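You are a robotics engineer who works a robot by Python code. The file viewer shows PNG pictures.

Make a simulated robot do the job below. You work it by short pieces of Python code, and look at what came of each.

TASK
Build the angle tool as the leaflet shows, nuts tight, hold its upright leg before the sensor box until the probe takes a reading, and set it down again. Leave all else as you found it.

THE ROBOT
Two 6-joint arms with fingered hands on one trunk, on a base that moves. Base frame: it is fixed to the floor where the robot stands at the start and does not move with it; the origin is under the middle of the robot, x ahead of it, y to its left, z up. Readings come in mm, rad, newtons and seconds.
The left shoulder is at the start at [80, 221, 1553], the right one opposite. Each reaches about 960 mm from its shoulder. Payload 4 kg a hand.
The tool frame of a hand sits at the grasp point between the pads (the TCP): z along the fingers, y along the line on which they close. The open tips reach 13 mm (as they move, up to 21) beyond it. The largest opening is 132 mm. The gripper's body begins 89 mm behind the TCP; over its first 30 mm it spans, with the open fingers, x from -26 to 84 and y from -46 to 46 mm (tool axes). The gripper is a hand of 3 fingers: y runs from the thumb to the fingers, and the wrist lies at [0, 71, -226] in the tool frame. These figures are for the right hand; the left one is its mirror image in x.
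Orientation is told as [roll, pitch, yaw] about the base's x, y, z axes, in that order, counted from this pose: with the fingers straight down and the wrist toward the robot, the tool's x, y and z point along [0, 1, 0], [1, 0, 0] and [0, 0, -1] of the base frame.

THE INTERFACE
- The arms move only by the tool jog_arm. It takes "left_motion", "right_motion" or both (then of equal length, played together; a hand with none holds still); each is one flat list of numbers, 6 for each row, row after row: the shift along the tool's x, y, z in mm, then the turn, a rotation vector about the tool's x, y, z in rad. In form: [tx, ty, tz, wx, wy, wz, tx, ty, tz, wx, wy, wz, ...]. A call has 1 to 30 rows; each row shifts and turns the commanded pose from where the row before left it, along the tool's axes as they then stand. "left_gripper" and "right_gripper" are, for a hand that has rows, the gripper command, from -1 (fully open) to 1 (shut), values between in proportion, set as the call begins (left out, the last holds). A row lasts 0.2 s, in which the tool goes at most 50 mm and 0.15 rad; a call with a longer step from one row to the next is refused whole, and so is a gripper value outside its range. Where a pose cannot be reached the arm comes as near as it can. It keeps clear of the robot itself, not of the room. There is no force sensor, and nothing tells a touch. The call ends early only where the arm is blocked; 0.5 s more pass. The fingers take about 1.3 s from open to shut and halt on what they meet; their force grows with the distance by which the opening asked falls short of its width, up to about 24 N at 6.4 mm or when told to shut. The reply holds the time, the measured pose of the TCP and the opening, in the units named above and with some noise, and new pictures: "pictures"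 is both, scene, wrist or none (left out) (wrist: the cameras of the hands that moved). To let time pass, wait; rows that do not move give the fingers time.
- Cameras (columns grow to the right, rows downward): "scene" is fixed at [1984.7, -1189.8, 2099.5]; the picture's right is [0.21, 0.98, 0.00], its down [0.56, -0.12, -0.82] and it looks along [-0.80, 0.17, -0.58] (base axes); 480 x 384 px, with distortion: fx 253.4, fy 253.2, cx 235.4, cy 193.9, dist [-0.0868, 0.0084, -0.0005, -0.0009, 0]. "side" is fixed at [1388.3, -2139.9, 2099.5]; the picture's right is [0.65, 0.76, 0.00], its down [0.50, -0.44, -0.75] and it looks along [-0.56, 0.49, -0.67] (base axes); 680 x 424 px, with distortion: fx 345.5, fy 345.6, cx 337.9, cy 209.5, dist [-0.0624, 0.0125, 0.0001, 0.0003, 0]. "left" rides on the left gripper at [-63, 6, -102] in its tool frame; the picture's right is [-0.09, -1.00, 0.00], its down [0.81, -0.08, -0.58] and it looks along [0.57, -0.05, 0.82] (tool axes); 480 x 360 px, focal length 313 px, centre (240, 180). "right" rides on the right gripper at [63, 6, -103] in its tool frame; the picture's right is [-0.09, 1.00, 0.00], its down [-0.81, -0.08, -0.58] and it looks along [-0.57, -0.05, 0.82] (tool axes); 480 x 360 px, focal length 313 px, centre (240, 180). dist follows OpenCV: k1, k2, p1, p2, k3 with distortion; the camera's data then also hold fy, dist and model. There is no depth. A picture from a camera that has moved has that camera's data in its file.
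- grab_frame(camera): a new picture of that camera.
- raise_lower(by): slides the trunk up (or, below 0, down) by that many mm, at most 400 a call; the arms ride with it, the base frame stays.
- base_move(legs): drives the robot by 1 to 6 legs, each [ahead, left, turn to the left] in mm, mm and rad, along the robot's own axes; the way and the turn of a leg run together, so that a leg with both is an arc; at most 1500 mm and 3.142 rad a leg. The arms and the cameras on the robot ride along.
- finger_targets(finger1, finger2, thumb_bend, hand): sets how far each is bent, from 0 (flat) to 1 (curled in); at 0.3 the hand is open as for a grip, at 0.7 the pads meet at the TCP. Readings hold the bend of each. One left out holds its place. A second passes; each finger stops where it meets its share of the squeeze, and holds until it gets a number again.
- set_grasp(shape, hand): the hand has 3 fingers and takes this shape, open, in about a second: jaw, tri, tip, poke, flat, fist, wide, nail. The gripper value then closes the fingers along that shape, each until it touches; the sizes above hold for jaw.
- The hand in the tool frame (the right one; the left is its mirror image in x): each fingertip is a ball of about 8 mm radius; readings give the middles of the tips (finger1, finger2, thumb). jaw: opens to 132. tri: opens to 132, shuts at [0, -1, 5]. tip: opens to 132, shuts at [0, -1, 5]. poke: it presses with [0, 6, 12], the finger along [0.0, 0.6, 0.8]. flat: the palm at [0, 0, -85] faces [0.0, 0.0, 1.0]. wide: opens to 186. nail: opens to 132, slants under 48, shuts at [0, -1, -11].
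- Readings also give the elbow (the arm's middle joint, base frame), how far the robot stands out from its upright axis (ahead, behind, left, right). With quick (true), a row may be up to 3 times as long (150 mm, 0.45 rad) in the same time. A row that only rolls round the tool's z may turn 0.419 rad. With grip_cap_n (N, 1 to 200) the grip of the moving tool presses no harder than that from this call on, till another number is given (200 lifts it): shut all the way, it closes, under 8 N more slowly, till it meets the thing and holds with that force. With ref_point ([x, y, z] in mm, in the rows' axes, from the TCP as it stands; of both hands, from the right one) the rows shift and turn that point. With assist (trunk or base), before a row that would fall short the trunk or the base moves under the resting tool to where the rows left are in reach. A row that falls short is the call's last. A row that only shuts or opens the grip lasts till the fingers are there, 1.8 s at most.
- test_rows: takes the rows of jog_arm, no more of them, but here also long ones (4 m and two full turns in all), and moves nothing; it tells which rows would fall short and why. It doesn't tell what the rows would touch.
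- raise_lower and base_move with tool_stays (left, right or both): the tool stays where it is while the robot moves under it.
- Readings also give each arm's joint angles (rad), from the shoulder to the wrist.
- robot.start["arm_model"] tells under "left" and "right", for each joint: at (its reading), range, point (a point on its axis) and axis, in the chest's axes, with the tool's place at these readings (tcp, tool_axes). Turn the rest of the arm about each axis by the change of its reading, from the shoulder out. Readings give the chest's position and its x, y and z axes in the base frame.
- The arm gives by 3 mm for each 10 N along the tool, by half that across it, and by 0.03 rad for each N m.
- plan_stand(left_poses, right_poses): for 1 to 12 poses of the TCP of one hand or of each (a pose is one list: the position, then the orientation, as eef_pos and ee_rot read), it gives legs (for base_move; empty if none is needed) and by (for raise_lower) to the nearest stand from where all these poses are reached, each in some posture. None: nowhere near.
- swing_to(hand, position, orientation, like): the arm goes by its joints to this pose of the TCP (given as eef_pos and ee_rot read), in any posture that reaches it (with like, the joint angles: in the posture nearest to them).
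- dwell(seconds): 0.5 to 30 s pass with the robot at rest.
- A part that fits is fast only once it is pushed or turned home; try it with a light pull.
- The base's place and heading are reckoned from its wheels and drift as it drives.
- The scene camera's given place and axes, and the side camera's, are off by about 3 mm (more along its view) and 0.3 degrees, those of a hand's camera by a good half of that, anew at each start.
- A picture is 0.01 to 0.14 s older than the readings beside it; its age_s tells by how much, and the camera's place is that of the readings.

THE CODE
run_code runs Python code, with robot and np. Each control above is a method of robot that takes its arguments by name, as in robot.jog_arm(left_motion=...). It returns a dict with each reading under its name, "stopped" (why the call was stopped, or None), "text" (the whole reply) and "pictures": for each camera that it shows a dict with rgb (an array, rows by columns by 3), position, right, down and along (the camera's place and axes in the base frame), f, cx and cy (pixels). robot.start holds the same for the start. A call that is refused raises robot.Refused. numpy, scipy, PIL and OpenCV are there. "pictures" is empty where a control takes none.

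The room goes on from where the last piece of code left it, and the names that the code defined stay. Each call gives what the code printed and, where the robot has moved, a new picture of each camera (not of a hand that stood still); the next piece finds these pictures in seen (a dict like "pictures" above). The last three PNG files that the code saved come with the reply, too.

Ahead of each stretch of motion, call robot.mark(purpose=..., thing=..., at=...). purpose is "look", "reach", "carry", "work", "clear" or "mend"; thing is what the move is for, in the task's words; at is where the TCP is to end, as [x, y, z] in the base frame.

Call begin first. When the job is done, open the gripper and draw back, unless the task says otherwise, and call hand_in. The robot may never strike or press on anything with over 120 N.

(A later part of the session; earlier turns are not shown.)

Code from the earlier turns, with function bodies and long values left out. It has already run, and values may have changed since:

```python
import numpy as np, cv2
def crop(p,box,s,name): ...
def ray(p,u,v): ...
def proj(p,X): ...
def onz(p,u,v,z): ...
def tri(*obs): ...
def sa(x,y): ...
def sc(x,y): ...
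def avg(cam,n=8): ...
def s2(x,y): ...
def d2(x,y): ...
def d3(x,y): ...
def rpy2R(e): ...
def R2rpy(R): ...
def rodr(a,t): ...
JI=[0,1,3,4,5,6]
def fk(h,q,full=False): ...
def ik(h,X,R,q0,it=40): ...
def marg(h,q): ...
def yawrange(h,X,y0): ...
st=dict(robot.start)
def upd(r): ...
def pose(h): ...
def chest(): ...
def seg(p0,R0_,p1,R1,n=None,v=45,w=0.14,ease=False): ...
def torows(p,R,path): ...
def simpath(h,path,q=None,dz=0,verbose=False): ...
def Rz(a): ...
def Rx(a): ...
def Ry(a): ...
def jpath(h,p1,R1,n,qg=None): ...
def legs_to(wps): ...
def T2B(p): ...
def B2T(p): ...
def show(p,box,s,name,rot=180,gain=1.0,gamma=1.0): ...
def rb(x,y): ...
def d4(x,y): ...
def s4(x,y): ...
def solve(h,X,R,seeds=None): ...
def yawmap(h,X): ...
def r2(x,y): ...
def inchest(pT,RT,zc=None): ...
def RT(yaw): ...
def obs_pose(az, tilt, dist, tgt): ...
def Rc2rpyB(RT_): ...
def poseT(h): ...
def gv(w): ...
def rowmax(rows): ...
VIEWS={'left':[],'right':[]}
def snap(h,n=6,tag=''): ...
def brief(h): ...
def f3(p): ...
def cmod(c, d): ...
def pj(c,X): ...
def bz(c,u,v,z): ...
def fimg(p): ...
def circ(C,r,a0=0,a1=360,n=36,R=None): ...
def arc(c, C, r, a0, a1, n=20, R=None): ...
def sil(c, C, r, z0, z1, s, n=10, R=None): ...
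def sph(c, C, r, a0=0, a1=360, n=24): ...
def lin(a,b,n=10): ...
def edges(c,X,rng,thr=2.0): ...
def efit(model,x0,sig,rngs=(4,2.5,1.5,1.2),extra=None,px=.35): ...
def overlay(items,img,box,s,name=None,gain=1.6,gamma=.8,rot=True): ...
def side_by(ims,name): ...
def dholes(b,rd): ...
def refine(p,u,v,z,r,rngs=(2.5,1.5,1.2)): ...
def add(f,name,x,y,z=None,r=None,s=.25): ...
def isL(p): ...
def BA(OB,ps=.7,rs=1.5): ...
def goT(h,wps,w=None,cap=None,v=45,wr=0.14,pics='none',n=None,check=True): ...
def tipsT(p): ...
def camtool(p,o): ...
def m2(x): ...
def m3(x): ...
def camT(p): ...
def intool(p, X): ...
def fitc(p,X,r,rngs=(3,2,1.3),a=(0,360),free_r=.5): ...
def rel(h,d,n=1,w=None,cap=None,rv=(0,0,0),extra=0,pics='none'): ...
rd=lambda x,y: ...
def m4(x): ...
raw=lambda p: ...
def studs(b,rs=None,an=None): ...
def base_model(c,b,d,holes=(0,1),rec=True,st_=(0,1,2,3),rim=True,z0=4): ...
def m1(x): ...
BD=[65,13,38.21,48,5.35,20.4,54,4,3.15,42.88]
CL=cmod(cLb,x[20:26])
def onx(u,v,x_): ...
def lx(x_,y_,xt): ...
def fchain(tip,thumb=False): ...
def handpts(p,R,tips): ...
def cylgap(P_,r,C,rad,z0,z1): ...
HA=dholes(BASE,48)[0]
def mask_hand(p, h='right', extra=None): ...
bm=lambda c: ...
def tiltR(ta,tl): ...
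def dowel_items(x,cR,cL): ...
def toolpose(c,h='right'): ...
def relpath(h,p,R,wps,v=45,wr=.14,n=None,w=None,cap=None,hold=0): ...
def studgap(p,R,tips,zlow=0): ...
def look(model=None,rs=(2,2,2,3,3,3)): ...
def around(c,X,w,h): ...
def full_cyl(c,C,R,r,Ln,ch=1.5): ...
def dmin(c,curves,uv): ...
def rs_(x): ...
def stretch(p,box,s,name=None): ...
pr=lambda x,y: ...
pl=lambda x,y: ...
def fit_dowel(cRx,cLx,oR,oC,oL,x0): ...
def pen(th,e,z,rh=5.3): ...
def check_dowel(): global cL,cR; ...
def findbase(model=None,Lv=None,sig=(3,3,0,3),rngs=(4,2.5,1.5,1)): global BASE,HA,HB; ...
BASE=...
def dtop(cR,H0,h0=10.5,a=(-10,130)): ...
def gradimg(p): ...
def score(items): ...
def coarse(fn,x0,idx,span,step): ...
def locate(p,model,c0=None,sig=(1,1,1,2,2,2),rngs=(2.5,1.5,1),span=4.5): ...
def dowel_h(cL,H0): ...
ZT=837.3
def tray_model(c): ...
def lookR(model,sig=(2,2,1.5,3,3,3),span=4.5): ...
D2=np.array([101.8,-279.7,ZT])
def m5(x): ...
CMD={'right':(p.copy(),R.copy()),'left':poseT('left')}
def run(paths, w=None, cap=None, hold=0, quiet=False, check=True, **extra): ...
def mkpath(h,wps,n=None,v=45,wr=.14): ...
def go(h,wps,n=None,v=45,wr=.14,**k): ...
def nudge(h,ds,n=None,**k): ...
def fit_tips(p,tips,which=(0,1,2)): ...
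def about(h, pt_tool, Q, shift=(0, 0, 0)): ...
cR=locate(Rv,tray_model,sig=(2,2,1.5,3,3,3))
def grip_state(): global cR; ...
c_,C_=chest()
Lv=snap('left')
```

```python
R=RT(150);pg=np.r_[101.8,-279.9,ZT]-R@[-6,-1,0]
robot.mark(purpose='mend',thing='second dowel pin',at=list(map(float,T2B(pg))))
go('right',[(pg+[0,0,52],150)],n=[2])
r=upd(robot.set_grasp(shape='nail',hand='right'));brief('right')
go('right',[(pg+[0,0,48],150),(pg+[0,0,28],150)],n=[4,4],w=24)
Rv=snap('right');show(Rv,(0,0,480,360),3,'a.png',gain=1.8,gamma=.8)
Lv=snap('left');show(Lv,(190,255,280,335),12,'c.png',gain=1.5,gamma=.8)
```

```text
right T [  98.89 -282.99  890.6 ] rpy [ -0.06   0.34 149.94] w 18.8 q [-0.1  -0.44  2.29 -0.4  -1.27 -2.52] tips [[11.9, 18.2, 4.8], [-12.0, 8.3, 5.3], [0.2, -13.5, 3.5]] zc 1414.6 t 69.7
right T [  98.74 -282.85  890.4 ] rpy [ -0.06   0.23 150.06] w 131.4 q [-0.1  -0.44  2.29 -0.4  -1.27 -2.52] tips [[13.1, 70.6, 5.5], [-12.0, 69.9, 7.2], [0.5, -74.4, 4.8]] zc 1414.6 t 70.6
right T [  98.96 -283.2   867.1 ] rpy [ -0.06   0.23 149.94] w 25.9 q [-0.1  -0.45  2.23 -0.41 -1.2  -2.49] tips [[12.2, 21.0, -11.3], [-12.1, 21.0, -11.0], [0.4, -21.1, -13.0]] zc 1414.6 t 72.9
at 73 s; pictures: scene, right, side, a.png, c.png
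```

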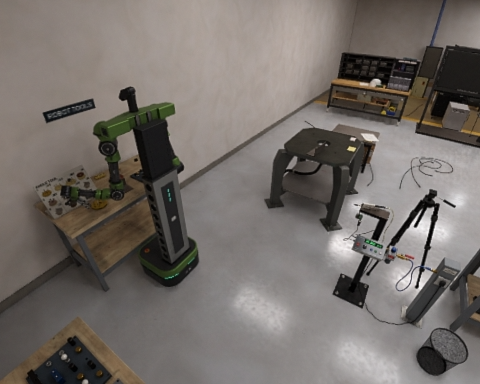

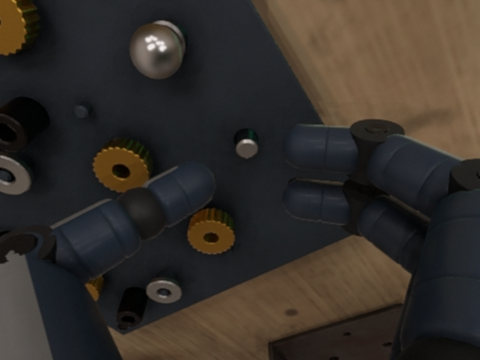

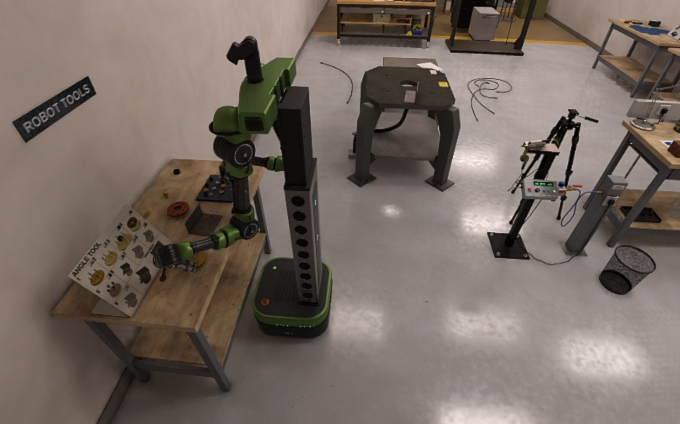

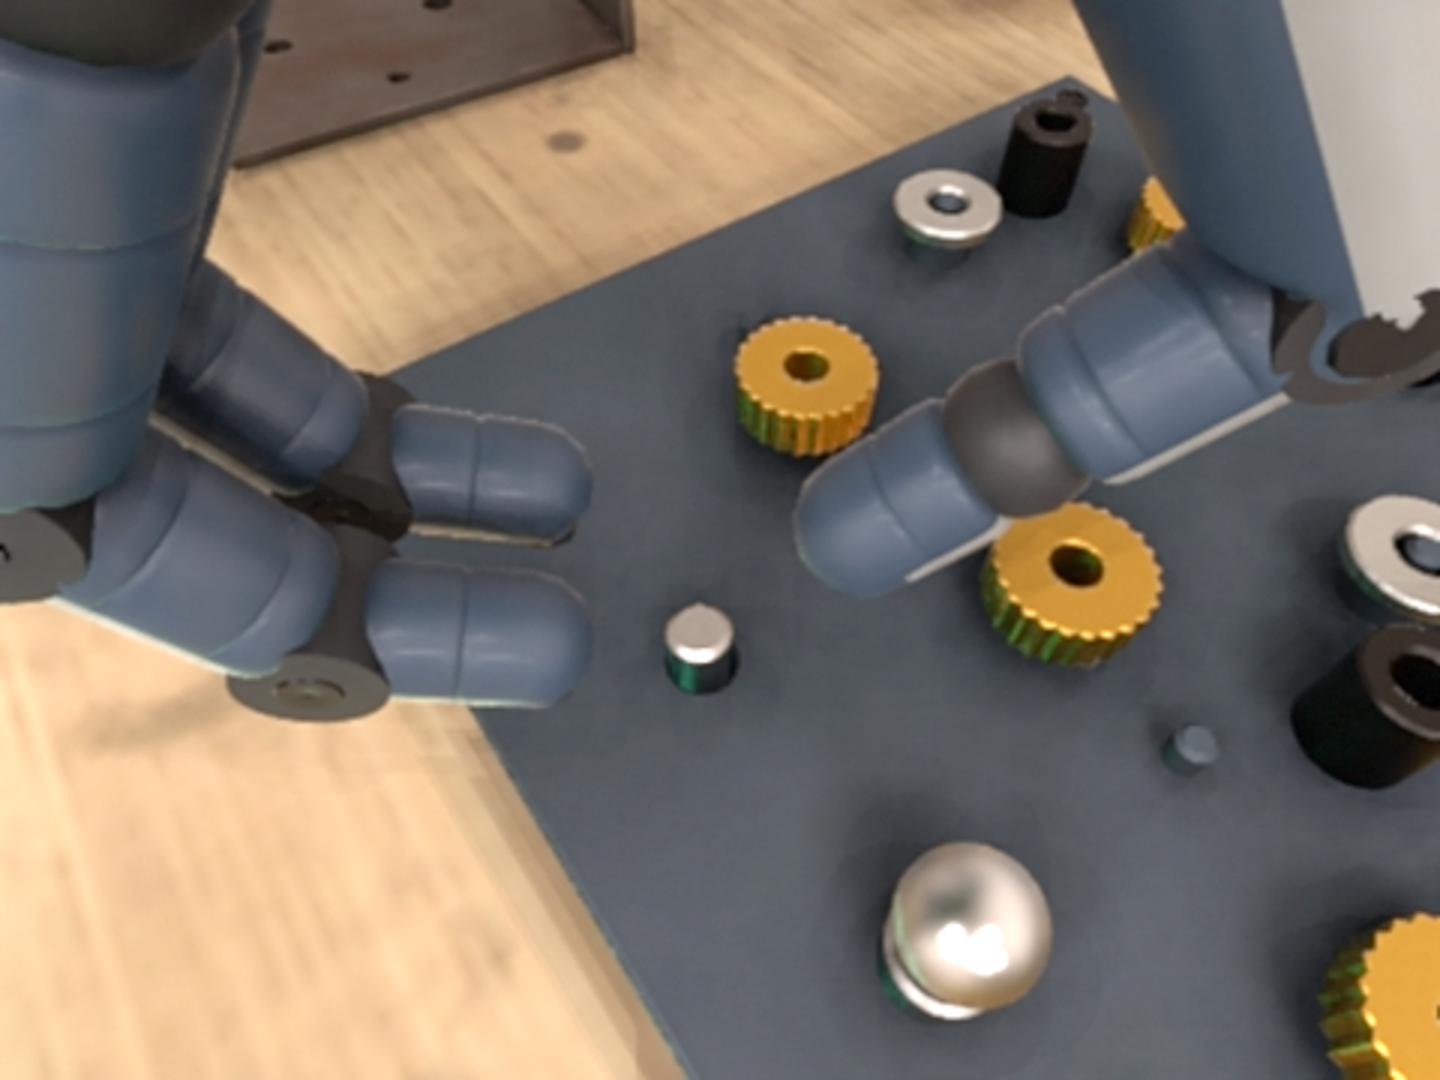

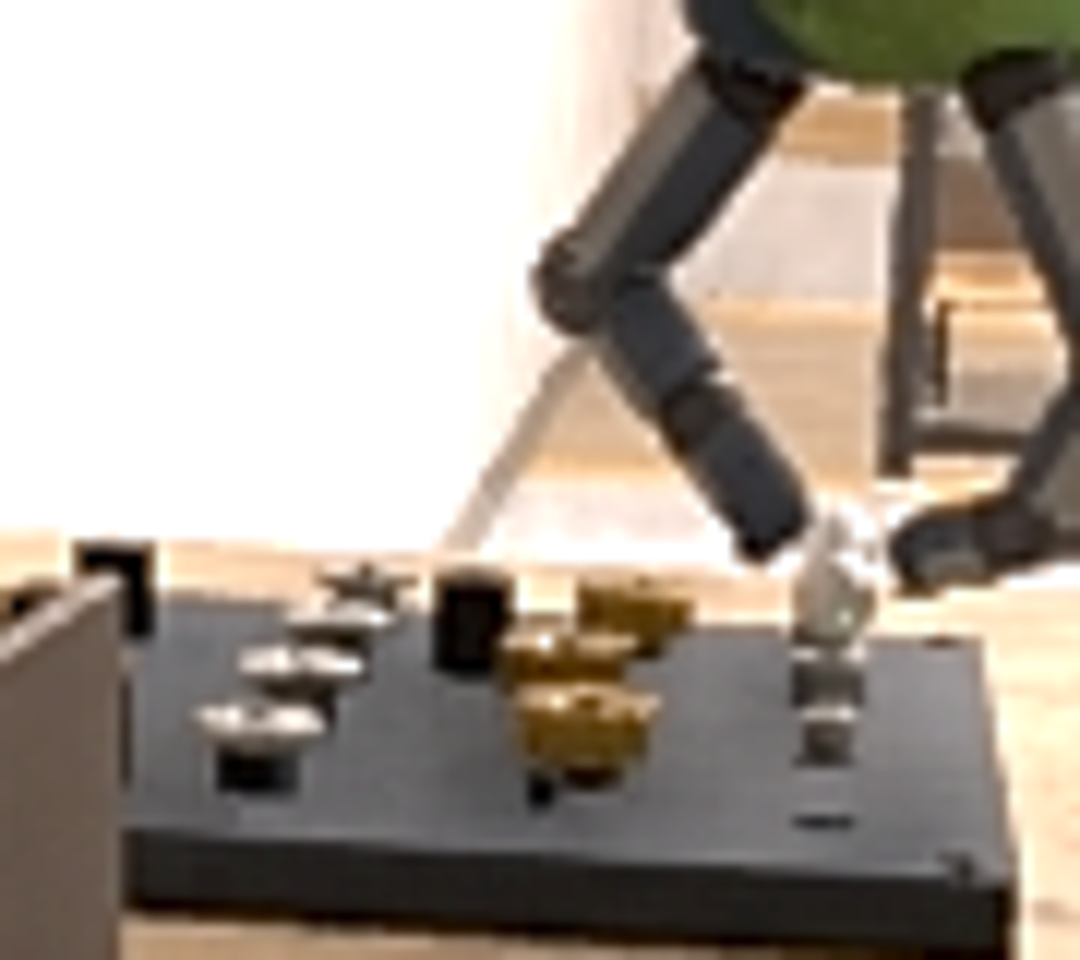

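```python
Rv['mask']=None;cR=locate(Rv,tray_model,sig=(2,2,1.5,3,3,3))
def m6(x): return m5(x[:2])+[(cR,arc(cR,[x[2],x[3],ZT],6.15,-110,110,16))]
x,sd,q=efit(m6,[101.8,-279.9]*2,[2]*4,(2,1.5,1.2));print(x,q);overlay(m6(x),Rv,around(cR,np.r_[x[:2],ZT+5],25,25),14,'b.png',gain=2.2)
p,R=toolpose(cR);print('tool',p,'cmd',CMD['right'][0]);off=CMD['right'][0]-p
H2=np.r_[(x[:2]+x[2:])/2,ZT];pg=H2-RT(150)@[-6,0.3,0]+off*[1,1,0]
go('right',[(pg+[0,0,50],150)],n=[2])
r=upd(robot.set_grasp(shape='jaw',hand='right'))
go('right',[(pg+[0,0,47],150),(pg+[0,0,30],150),(pg+[0,0,14.5],150)],n=[4,3,3],w=17,cap=200)
Rv=snap('right');Rv['mask']=mask_hand(Rv);cR=locate(Rv,tray_model,sig=(2,2,1.5,3,3,3));del Rv['mask'];p,R=toolpose(cR)
x,sd,q=efit(m6,x,[2]*4,(2,1.5,1.2));print(x,q,'dowel',R.T@(np.r_[x[:2],ZT]-p),'hole',R.T@(np.r_[x[2:],ZT]-p));print(fit_tips(Rv,st['right_fingertips']).ravel())
overlay(m6(x),Rv,(190,110,310,210),10,'a.png',gain=2)
```

```text
locate [ 0.74 -0.67 -0.38  5.07  0.93  4.06] (0.24, 111)
[ 101.42 -279.34  101.53 -279.67] (0.19, 37)
tool [  98.61 -283.57  866.54] cmd [  97.93 -284.6   865.3 ]
right T [ 100.26 -284.73  888.3 ] rpy [ -0.17   0.23 150.06] w 24.2 q [-0.09 -0.44  2.29 -0.4  -1.26 -2.53] tips [[12.7, 20.0, -11.6], [-12.0, 19.9, -11.6], [-0.2, -21.4, -12.7]] zc 1414.6 t 73.8
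right T [ 100.97 -284.86  852.5 ] rpy [ -0.06   0.23 149.94] w 16.5 q [-0.09 -0.45  2.18 -0.41 -1.16 -2.48] tips [[12.6, 15.9, 4.7], [-12.2, 15.3, 4.6], [0.4, -18.3, 3.9]] zc 1414.6 t 79.2
locate [-0.39 -1.09 -0.46  4.96  3.57  2.33] (0.23, 87)
[ 101.56 -279.46  101.67 -279.86] (0.13, 35) dowel [-5.66  1.39 14.61] hole [-5.36  1.09 14.61]
[ 12.    16.28   3.9  -12.    16.12   5.42   0.   -16.84   3.64]
at 79 s; pictures: scene, right, side, b.png, a.png
```

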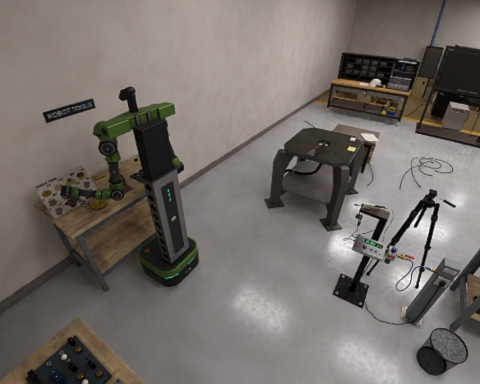

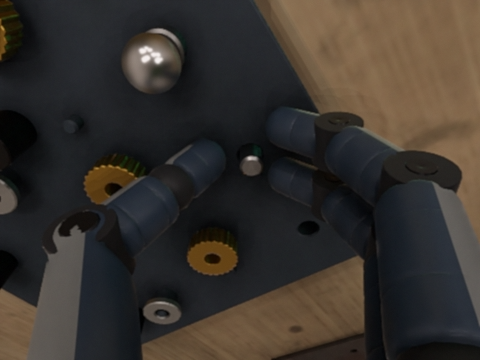

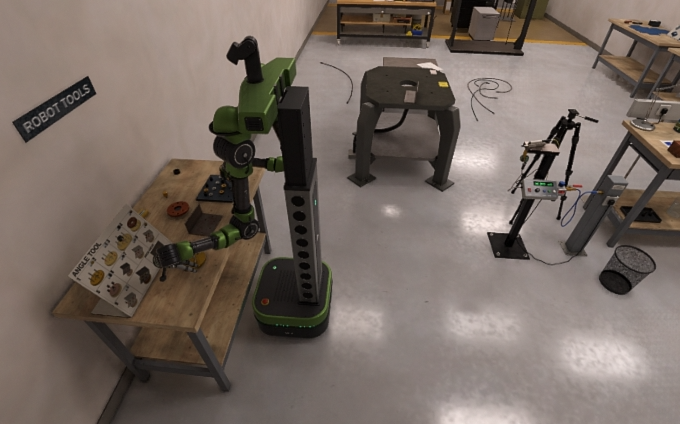

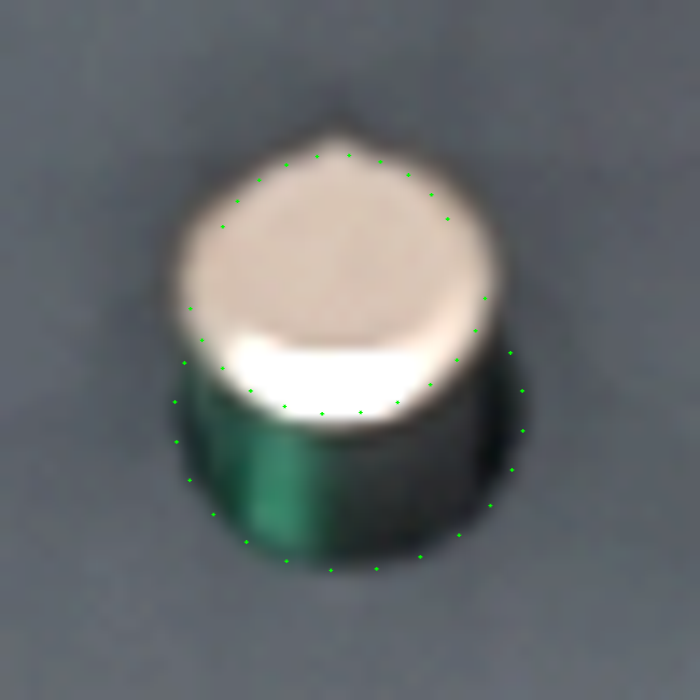

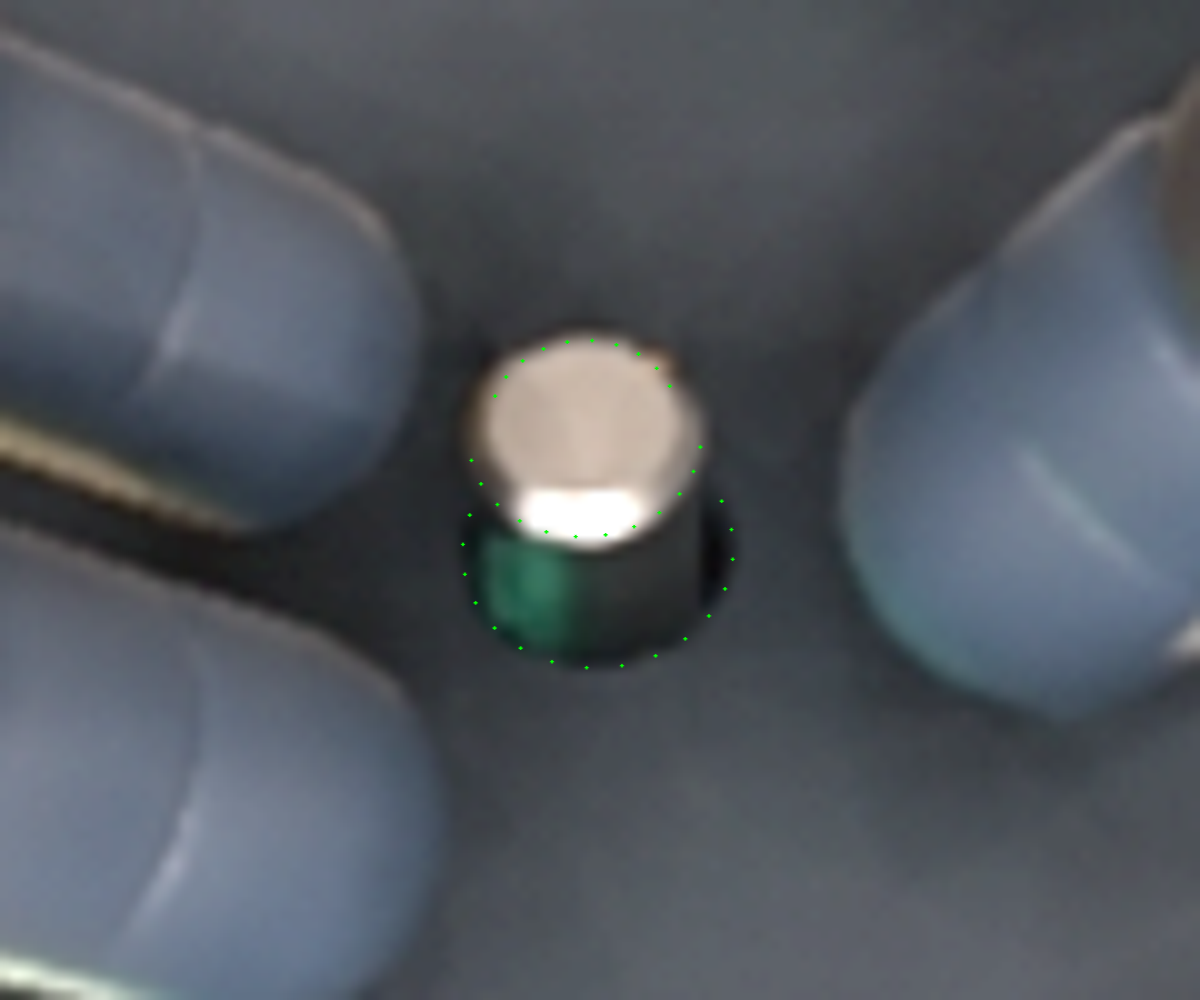

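```python
nudge('right',[R@[.5,.9,2.0]],n=[2])
Rv=snap('right');Rv['mask']=mask_hand(Rv);cR=locate(Rv,tray_model,sig=(2,2,1.5,3,3,3),span=2);del Rv['mask'];p,R=toolpose(cR)
x,sd,q=efit(m6,x,[2]*4,(2,1.5,1.2));print(x,q,'dowel',R.T@(np.r_[x[:2],ZT]-p),'hole',R.T@(np.r_[x[2:],ZT]-p));print(fit_tips(Rv,st['right_fingertips']).ravel())
```

```text
right T [  98.97 -283.77  851.2 ] rpy [ -0.06   0.34 150.06] w 16.5 q [-0.09 -0.45  2.18 -0.42 -1.16 -2.47] tips [[12.6, 15.9, 4.7], [-12.2, 15.3, 4.6], [0.4, -18.3, 3.9]] zc 1414.6 t 80.0
locate [ 0.38 -1.14 -0.53  3.99  3.1   4.99] (0.2, 84)
[ 101.57 -279.48  101.73 -279.89] (0.14, 34) dowel [-6.08  0.29 13.18] hole [-5.81 -0.06 13.18]
[ 12.    16.16   3.78 -12.    16.1    5.32   0.   -17.04   3.56]
at 80 s; pictures: scene, side
```

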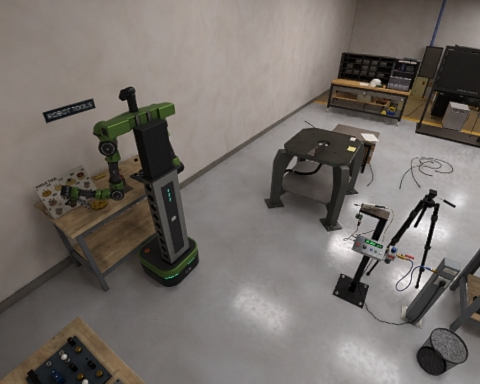

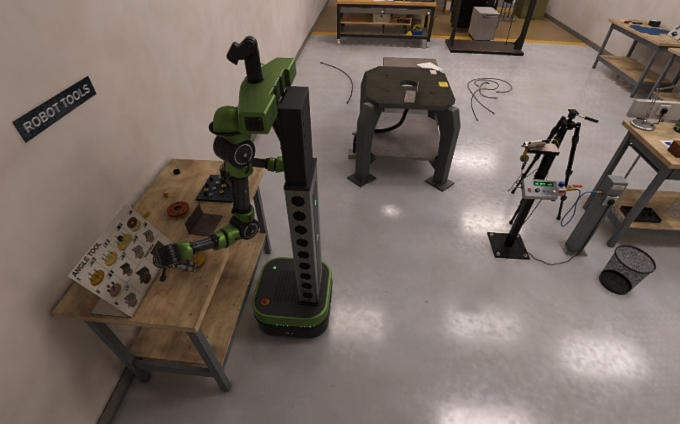

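```python
nudge('right',[[0,0,-.7]],n=[1],w=0,cap=5,hold=5)
Rv=snap('right');show(Rv,(190,110,310,210),10,'b.png',gain=1.9,gamma=.8);print(st['right_bend'],fit_tips(Rv,st['right_fingertips']).ravel())
```

```text
right T [  98.83 -283.63  850.8 ] rpy [ -0.17   0.23 150.06] w 3.3 q [-0.09 -0.45  2.18 -0.41 -1.16 -2.47] tips [[12.2, 5.1, 4.2], [-12.2, 10.0, 5.2], [-0.3, -9.6, 2.1]] zc 1414.6 t 81.4
[0.72, 0.69, 0.69] [ 12.     4.76   2.36 -12.     9.64   3.67   0.    -9.08   3.27]
at 81 s; pictures: scene, right, side, b.png
```

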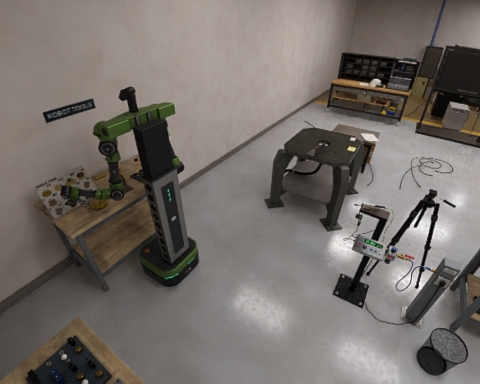

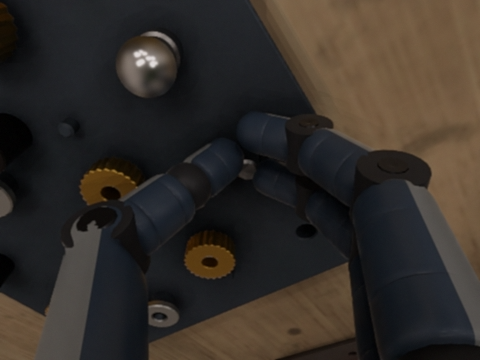

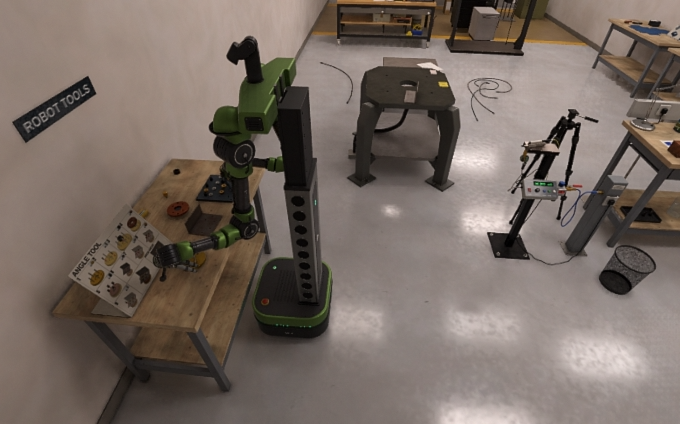

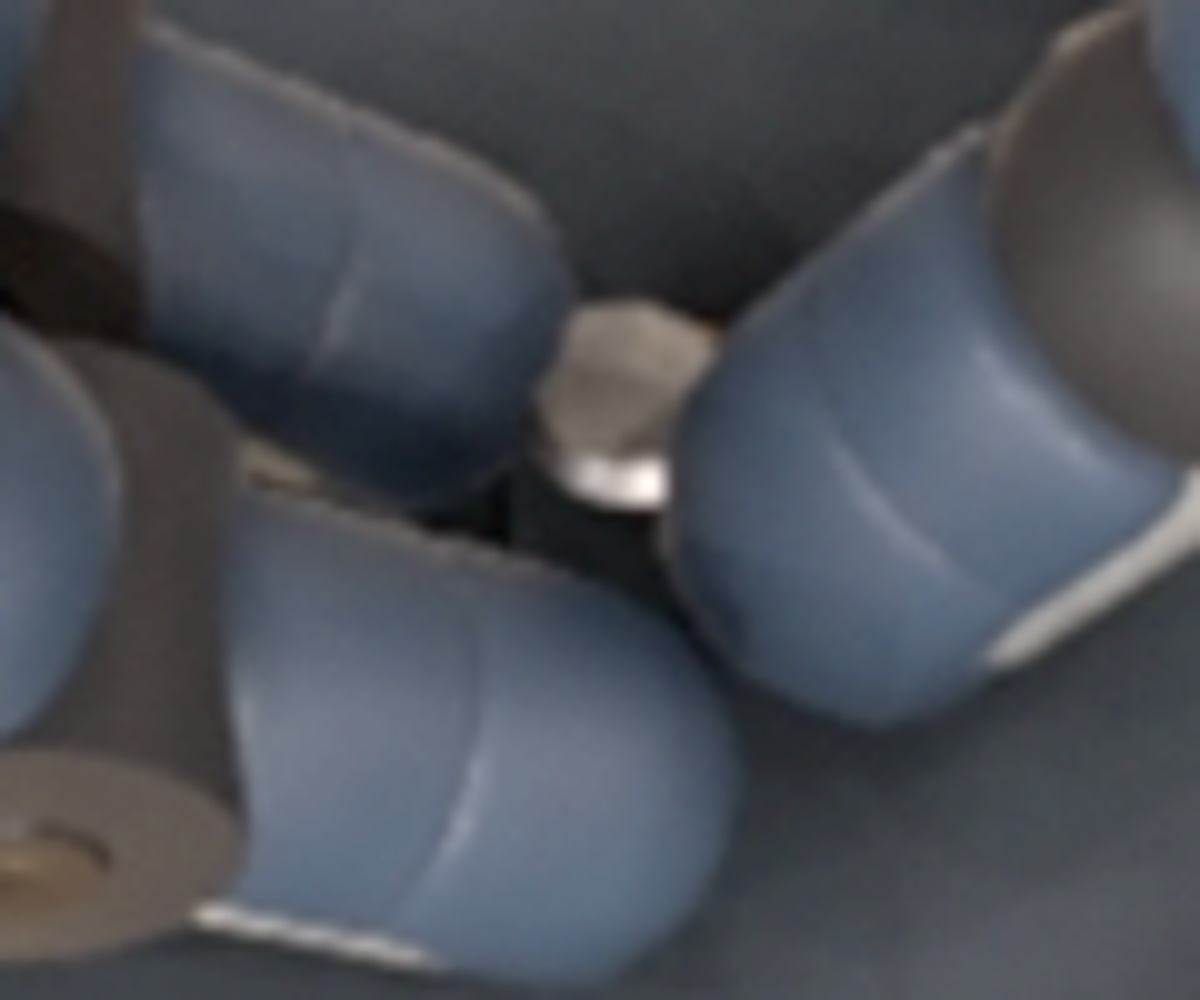

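```python
r=upd(robot.finger_targets(hand='right',finger1=0.64));brief('right');print(st['right_bend'])
robot.mark(purpose='carry',thing='second dowel pin',at=list(map(float,T2B(HA+[0,0,22]))))
nudge('right',[[0,0,4],[0,0,9],[0,0,16]],n=[1,1,1])
Rv=snap('right');show(Rv,(190,110,310,210),10,'b.png',gain=1.9,gamma=.8);print(st['right_bend'],fit_tips(Rv,st['right_fingertips']).ravel())
Lv=snap('left');show(Lv,(200,255,270,305),16,'c.png',gain=1.5,gamma=.8)
```

```text
right T [  99.11 -283.76  850.9 ] rpy [ -0.17   0.34 149.94] w 7.5 q [-0.09 -0.45  2.18 -0.41 -1.16 -2.47] tips [[12.2, 9.3, 4.6], [-12.2, 10.0, 5.2], [0.3, -10.0, 3.2]] zc 1414.6 t 82.3
[0.7, 0.69, 0.69]
right T [  99.06 -285.25  866.2 ] rpy [ -0.06   0.23 150.06] w 11.9 q [-0.09 -0.45  2.22 -0.41 -1.2  -2.49] tips [[12.0, 14.6, 4.8], [-12.1, 10.9, 6.0], [0.4, -9.4, 3.8]] zc 1414.6 t 83.4
[0.66, 0.68, 0.69] [ 12.    14.76   3.74 -12.    10.88   4.35   0.    -8.34   3.6 ]
at 83 s; pictures: scene, right, side, b.png, c.png
```

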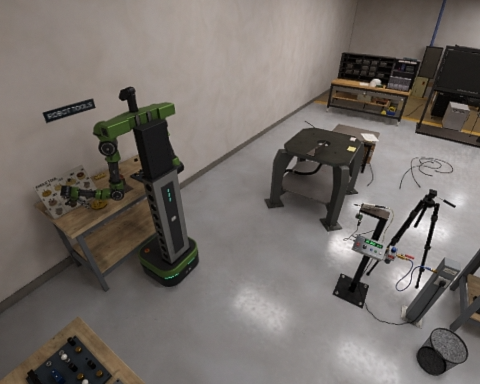

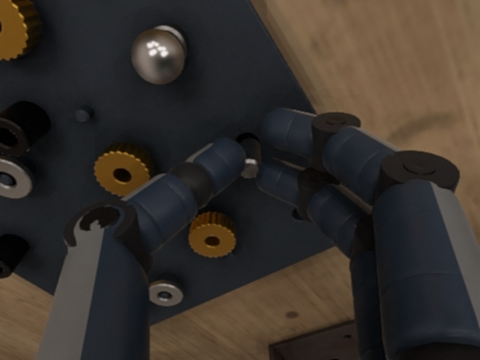

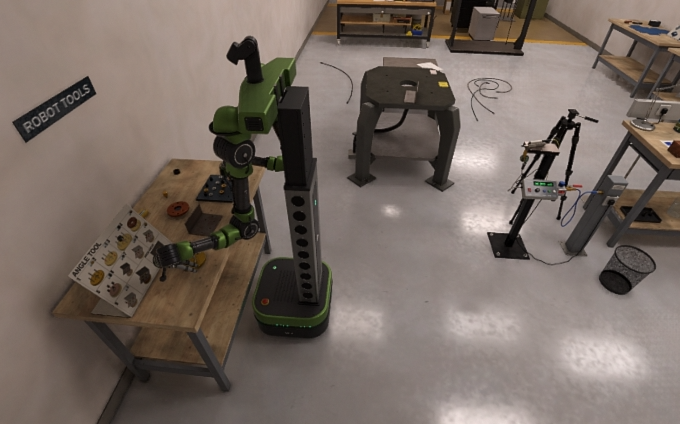

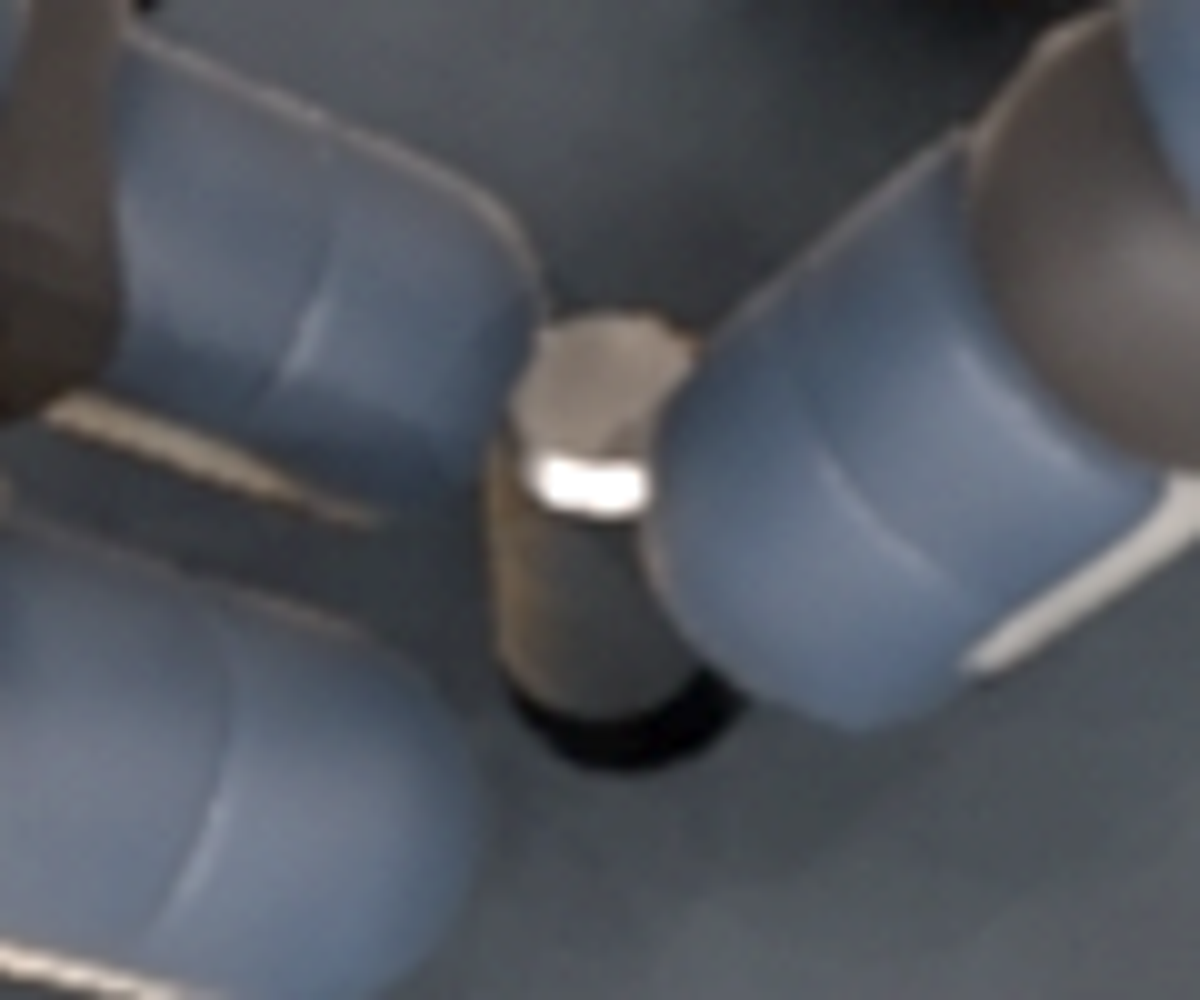

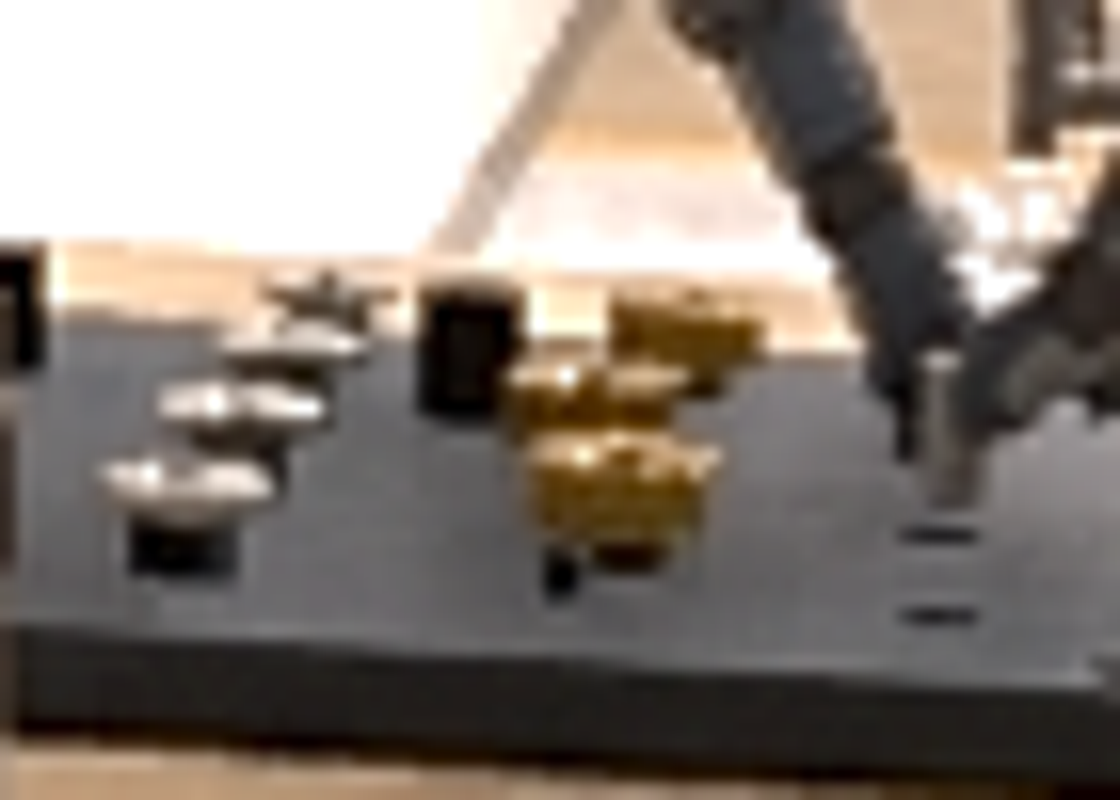

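```python
for yaw in range(199,222,4):
    R=RT(yaw);p=HA+[0,0,14]-R@[-6,1.2,0]
    print(yaw,[min(studgap(p,R,t)) for t in([[12,17,4.7],[-12,10.9,5],[0,-8.4,3.2]],[[12,17,5],[-12,17,5],[0,-18,4]])])
YA=208;R=RT(YA);pa=HA-R@[-6,1.2,0]+np.array([-2,0.5,-.5]);p0=CMD['right'][0]
go('right',[(p0+[0,0,30],150),(p0+[3,45,66],156),([pa[0],pa[1]-60,930],202),([pa[0],pa[1],912],YA)],v=42)
def mask_none(p): p.pop('mask',None)
def look(model=None,rs=(2,2,2,3,3,3),span=4.5,nav=6):
    global CL
    model=model or bm
    Rv=snap('right',nav);Lv=snap('left',nav);Lv['cam']=dict(CL,img=Lv)
    Rv['mask']=mask_hand(Rv);Lv['mask']=mask_hand(Lv)
    cR=locate(Rv,model,sig=rs,span=span);cL=locate(Lv,model,CL,sig=(1,1,1,1.5,1.5,1.5),span=2.25,rngs=(2,1.2,1))
    mask_none(Rv);mask_none(Lv);return cR,cL
bm=lambda c:base_model(c,BASE,BD,holes=(0,))
cR,cL=look();p,R=toolpose(cR);print('tool',p,'cmd-tool',CMD['right'][0]-p)
Xb=p+R@[-6,1.2,24];it=full_cyl(cR,Xb,np.eye(3),5,22)+full_cyl(cL,Xb,np.eye(3),5,22)
side_by([overlay(it,cR['img'],around(cR,Xb+[0,0,10],30,35),12,gain=1.9),overlay(it,cL['img'],around(cL,Xb+[0,0,10],30,35),12)],'a.png')
overlay(bm(cR),cR['img'],(0,0,480,360),3,'b.png')
```

```text
199 [3.2, 3.4]
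203 [4.9, 5.1]
207 [6.5, 6.7]
211 [4.7, 5.3]
215 [2.5, 3.1]
219 [0.2, 0.8]
right T [148.42 194.93 913.6 ] rpy [   0.11    0.   -152.3 ] w 12.5 q [-1.03  0.35  1.51 -0.36 -1.26 -2.6 ] tips [[12.5, 16.0, 5.3], [-12.1, 10.9, 6.0], [0.4, -9.4, 3.8]] zc 1414.5 t 87.2
locate [ 0.66 -0.53 -0.67  1.52 -0.48  3.22] (0.17, 112)
locate [ 0.05 -1.71 -0.23  1.85  0.16  0.78] (0.21, 239)
tool [148.12 195.64 912.66] cmd-tool [ 0.42  0.02 -0.66]
at 87 s; pictures: scene, right, side, a.png, b.png
```

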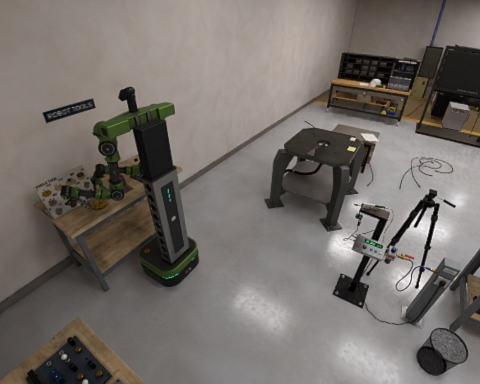

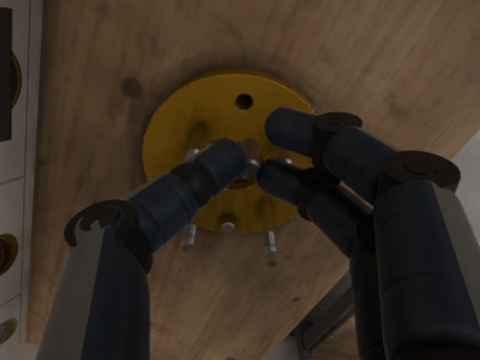

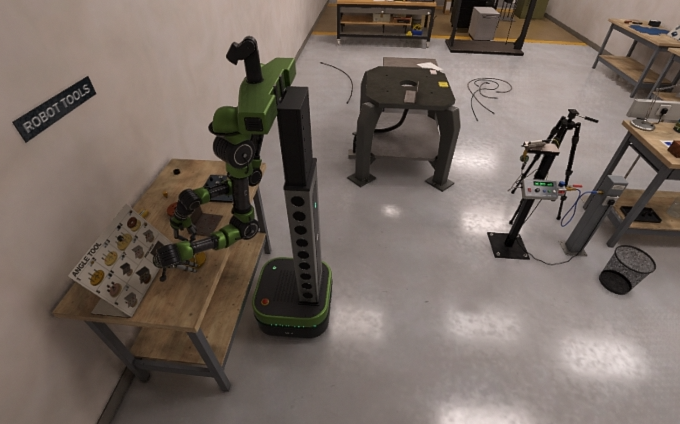

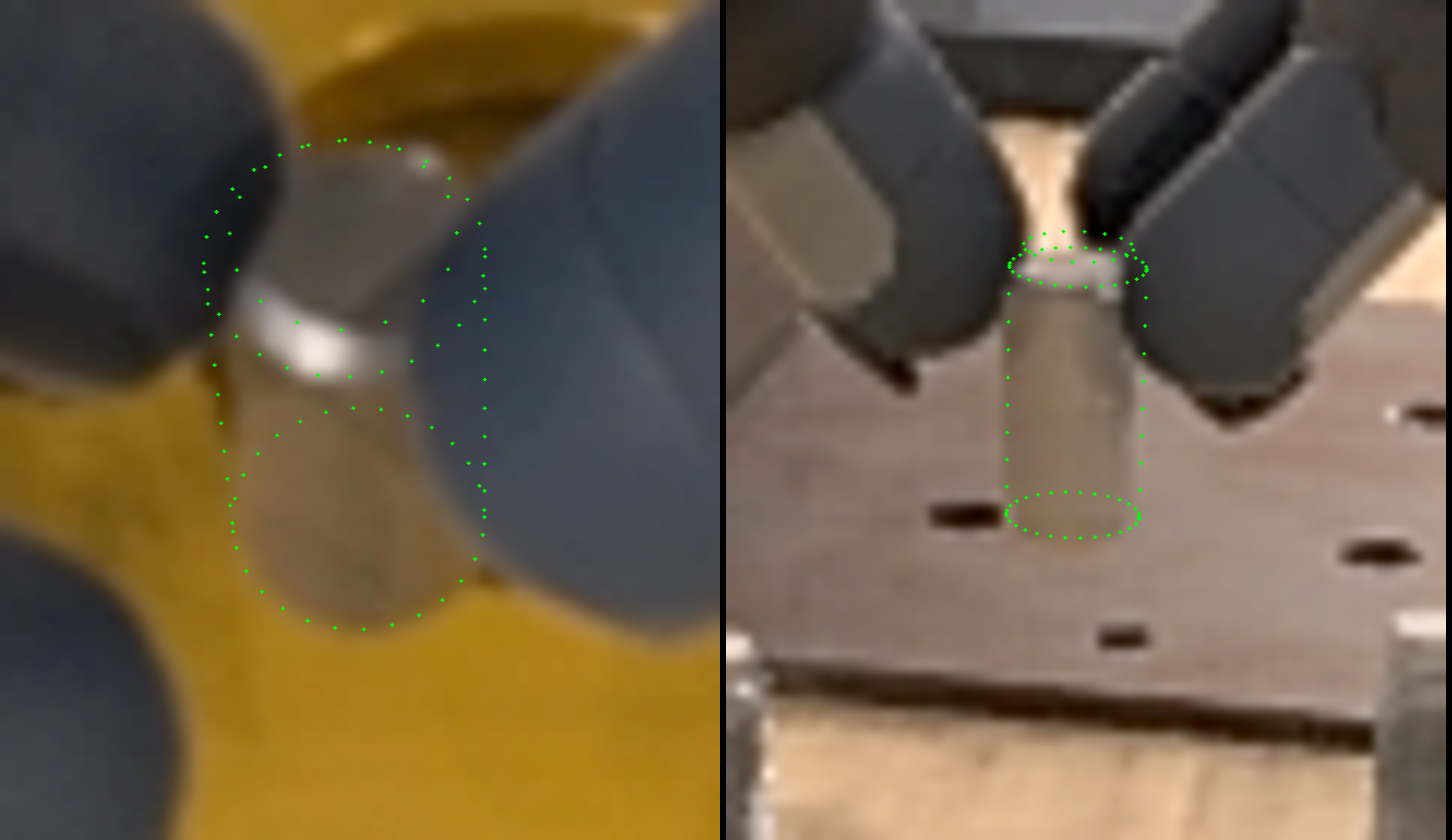

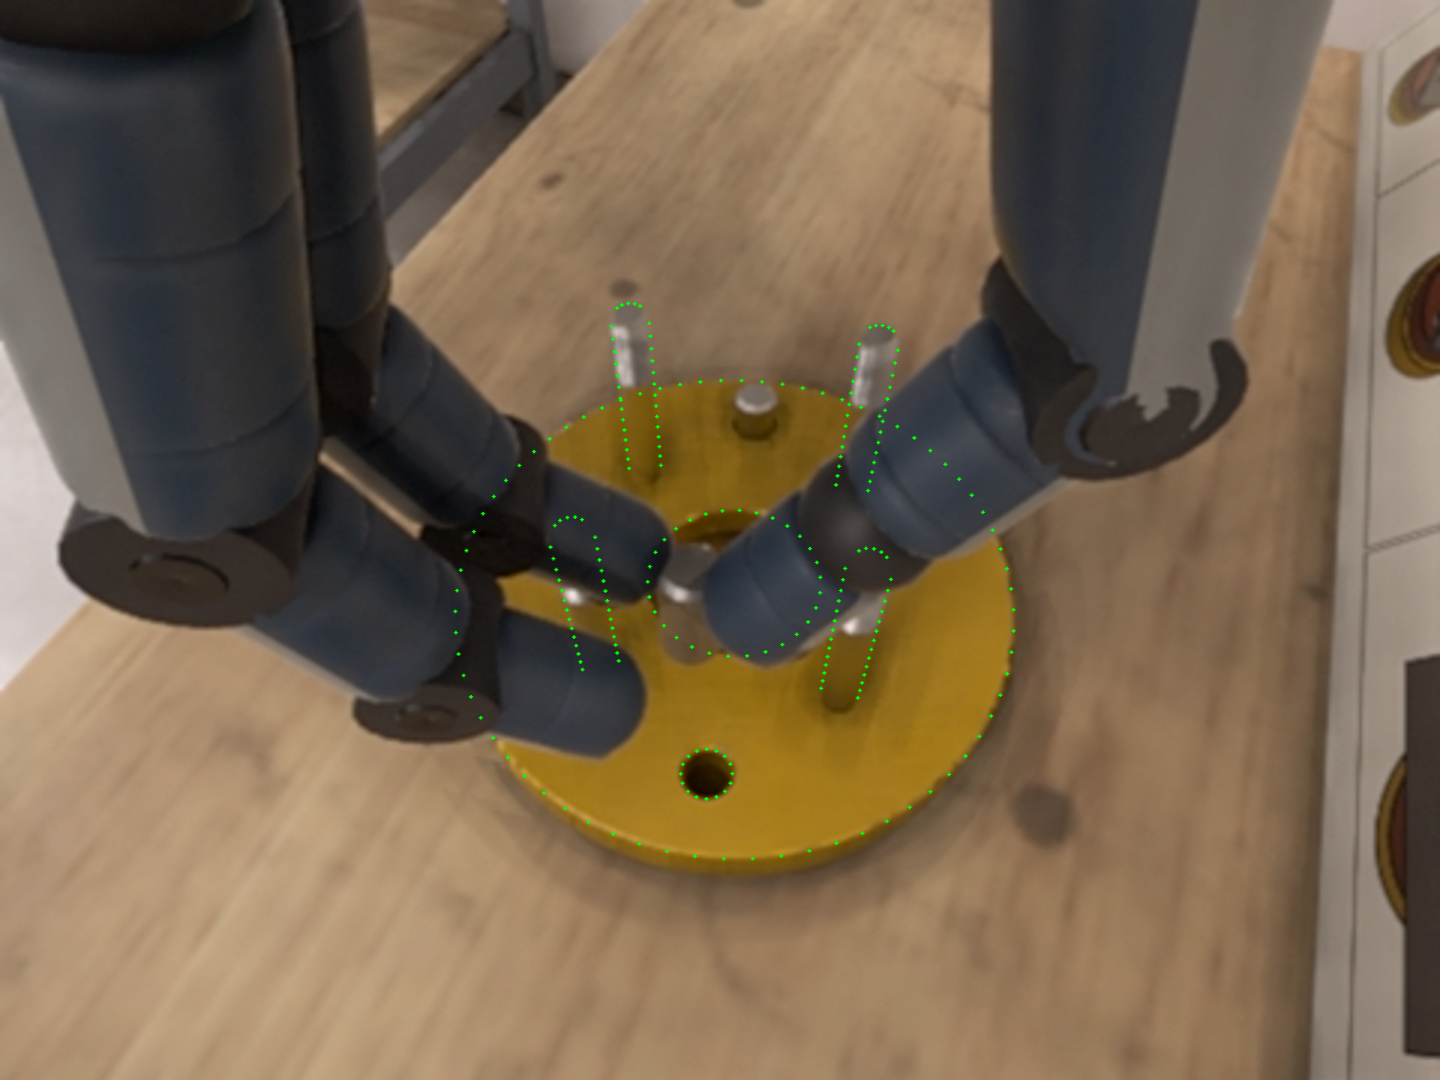

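```python
DL=21.5
def dowel_items2(x,cR,cL):
    C=x[:3];R=tiltR(x[3],x[4]);top=C+R@[0,0,DL]
    return [(cR,arc(cR,top-R@[0,0,1.5],5,-55,20,8,R)),(cR,arc(cR,top,4,-55,20,8,R)),(cR,sil(cR,C,5,2,12,-1,8,R)),(cR,arc(cR,C+R@[0,0,1.5],5,-85,50,12,R)),
            (cL,sil(cL,C,5,2,13,-1,8,R)),(cL,sil(cL,C,5,2,12,1,8,R)),(cL,arc(cL,top-R@[0,0,1.5],5,-40,40,6,R)),(cL,arc(cL,top,4,140,220,5,R))]
x,sd,q=efit(lambda x:dowel_items2(x,cR,cL),list(Xb+[.3,0,-.3])+[0,0],[1,1,1,3,3],(2,1.2,1));print(x,sd,q)
it=dowel_items2(x,cR,cL);side_by([overlay(it,cR['img'],around(cR,Xb+[0,0,10],30,35),12,gain=1.9),overlay(it,cL['img'],around(cL,Xb+[0,0,10],30,35),12)],'a.png')
DT=(R.T@(x[:3]-p),R.T@tiltR(x[3],x[4]));print(DT[0])
d=HA+[0,0,2.5]-x[:3];print(d)
assert np.hypot(x[3],x[4])<5
nudge('right',[[d[0],d[1],d[2]*.45],d],n=[1,3])
cR,cL=look(span=2.25);p,R=toolpose(cR);Xb=p+R@DT[0];ax=np.degrees((R@DT[1])[:2,2]);print('pred',Xb-HA,ax)
x,sd,q=efit(lambda x:dowel_items2(x,cR,cL),list(Xb)+list(ax),[.7,.7,.7,2,2],(1.5,1.2,1));print(x[:3]-HA,x[3:],sd,q)
it=dowel_items2(x,cR,cL)+[(c,circ(HA,5.35,n=20)) for c in(cR,cL)];side_by([overlay(it,cR['img'],around(cR,Xb+[0,0,10],30,35),12,gain=1.9),overlay(it,cL['img'],around(cL,Xb+[0,0,10],30,35),12)],'b.png')
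```

```text
[144.48 200.66 888.     1.29   1.27] [0.1  0.11 0.14 0.47 0.28] (0.14, 56)
[-6.18  0.86 24.65]
[  2.19  -0.76 -51.44]
right T [153.59 198.83 861.7 ] rpy [   0.11    0.   -152.3 ] w 12.5 q [-1.02  0.35  1.38 -0.38 -1.12 -2.55] tips [[12.5, 16.0, 5.3], [-12.1, 10.9, 6.0], [0.4, -9.4, 3.8]] zc 1414.5 t 88.4
locate [ 0.2  -1.94 -1.23  2.25 -0.7   6.35] (0.22, 134)
locate [ 0.18 -1.09 -0.44  0.83 -0.17  0.57] (0.21, 207)
pred [2.11 1.33 1.7 ] [1.39 1.28]
[2.01 1.04 1.77] [1.77 1.89] [0.09 0.11 0.15 0.42 0.28] (0.11, 56)
at 88 s; pictures: scene, right, side, a.png, b.png
```

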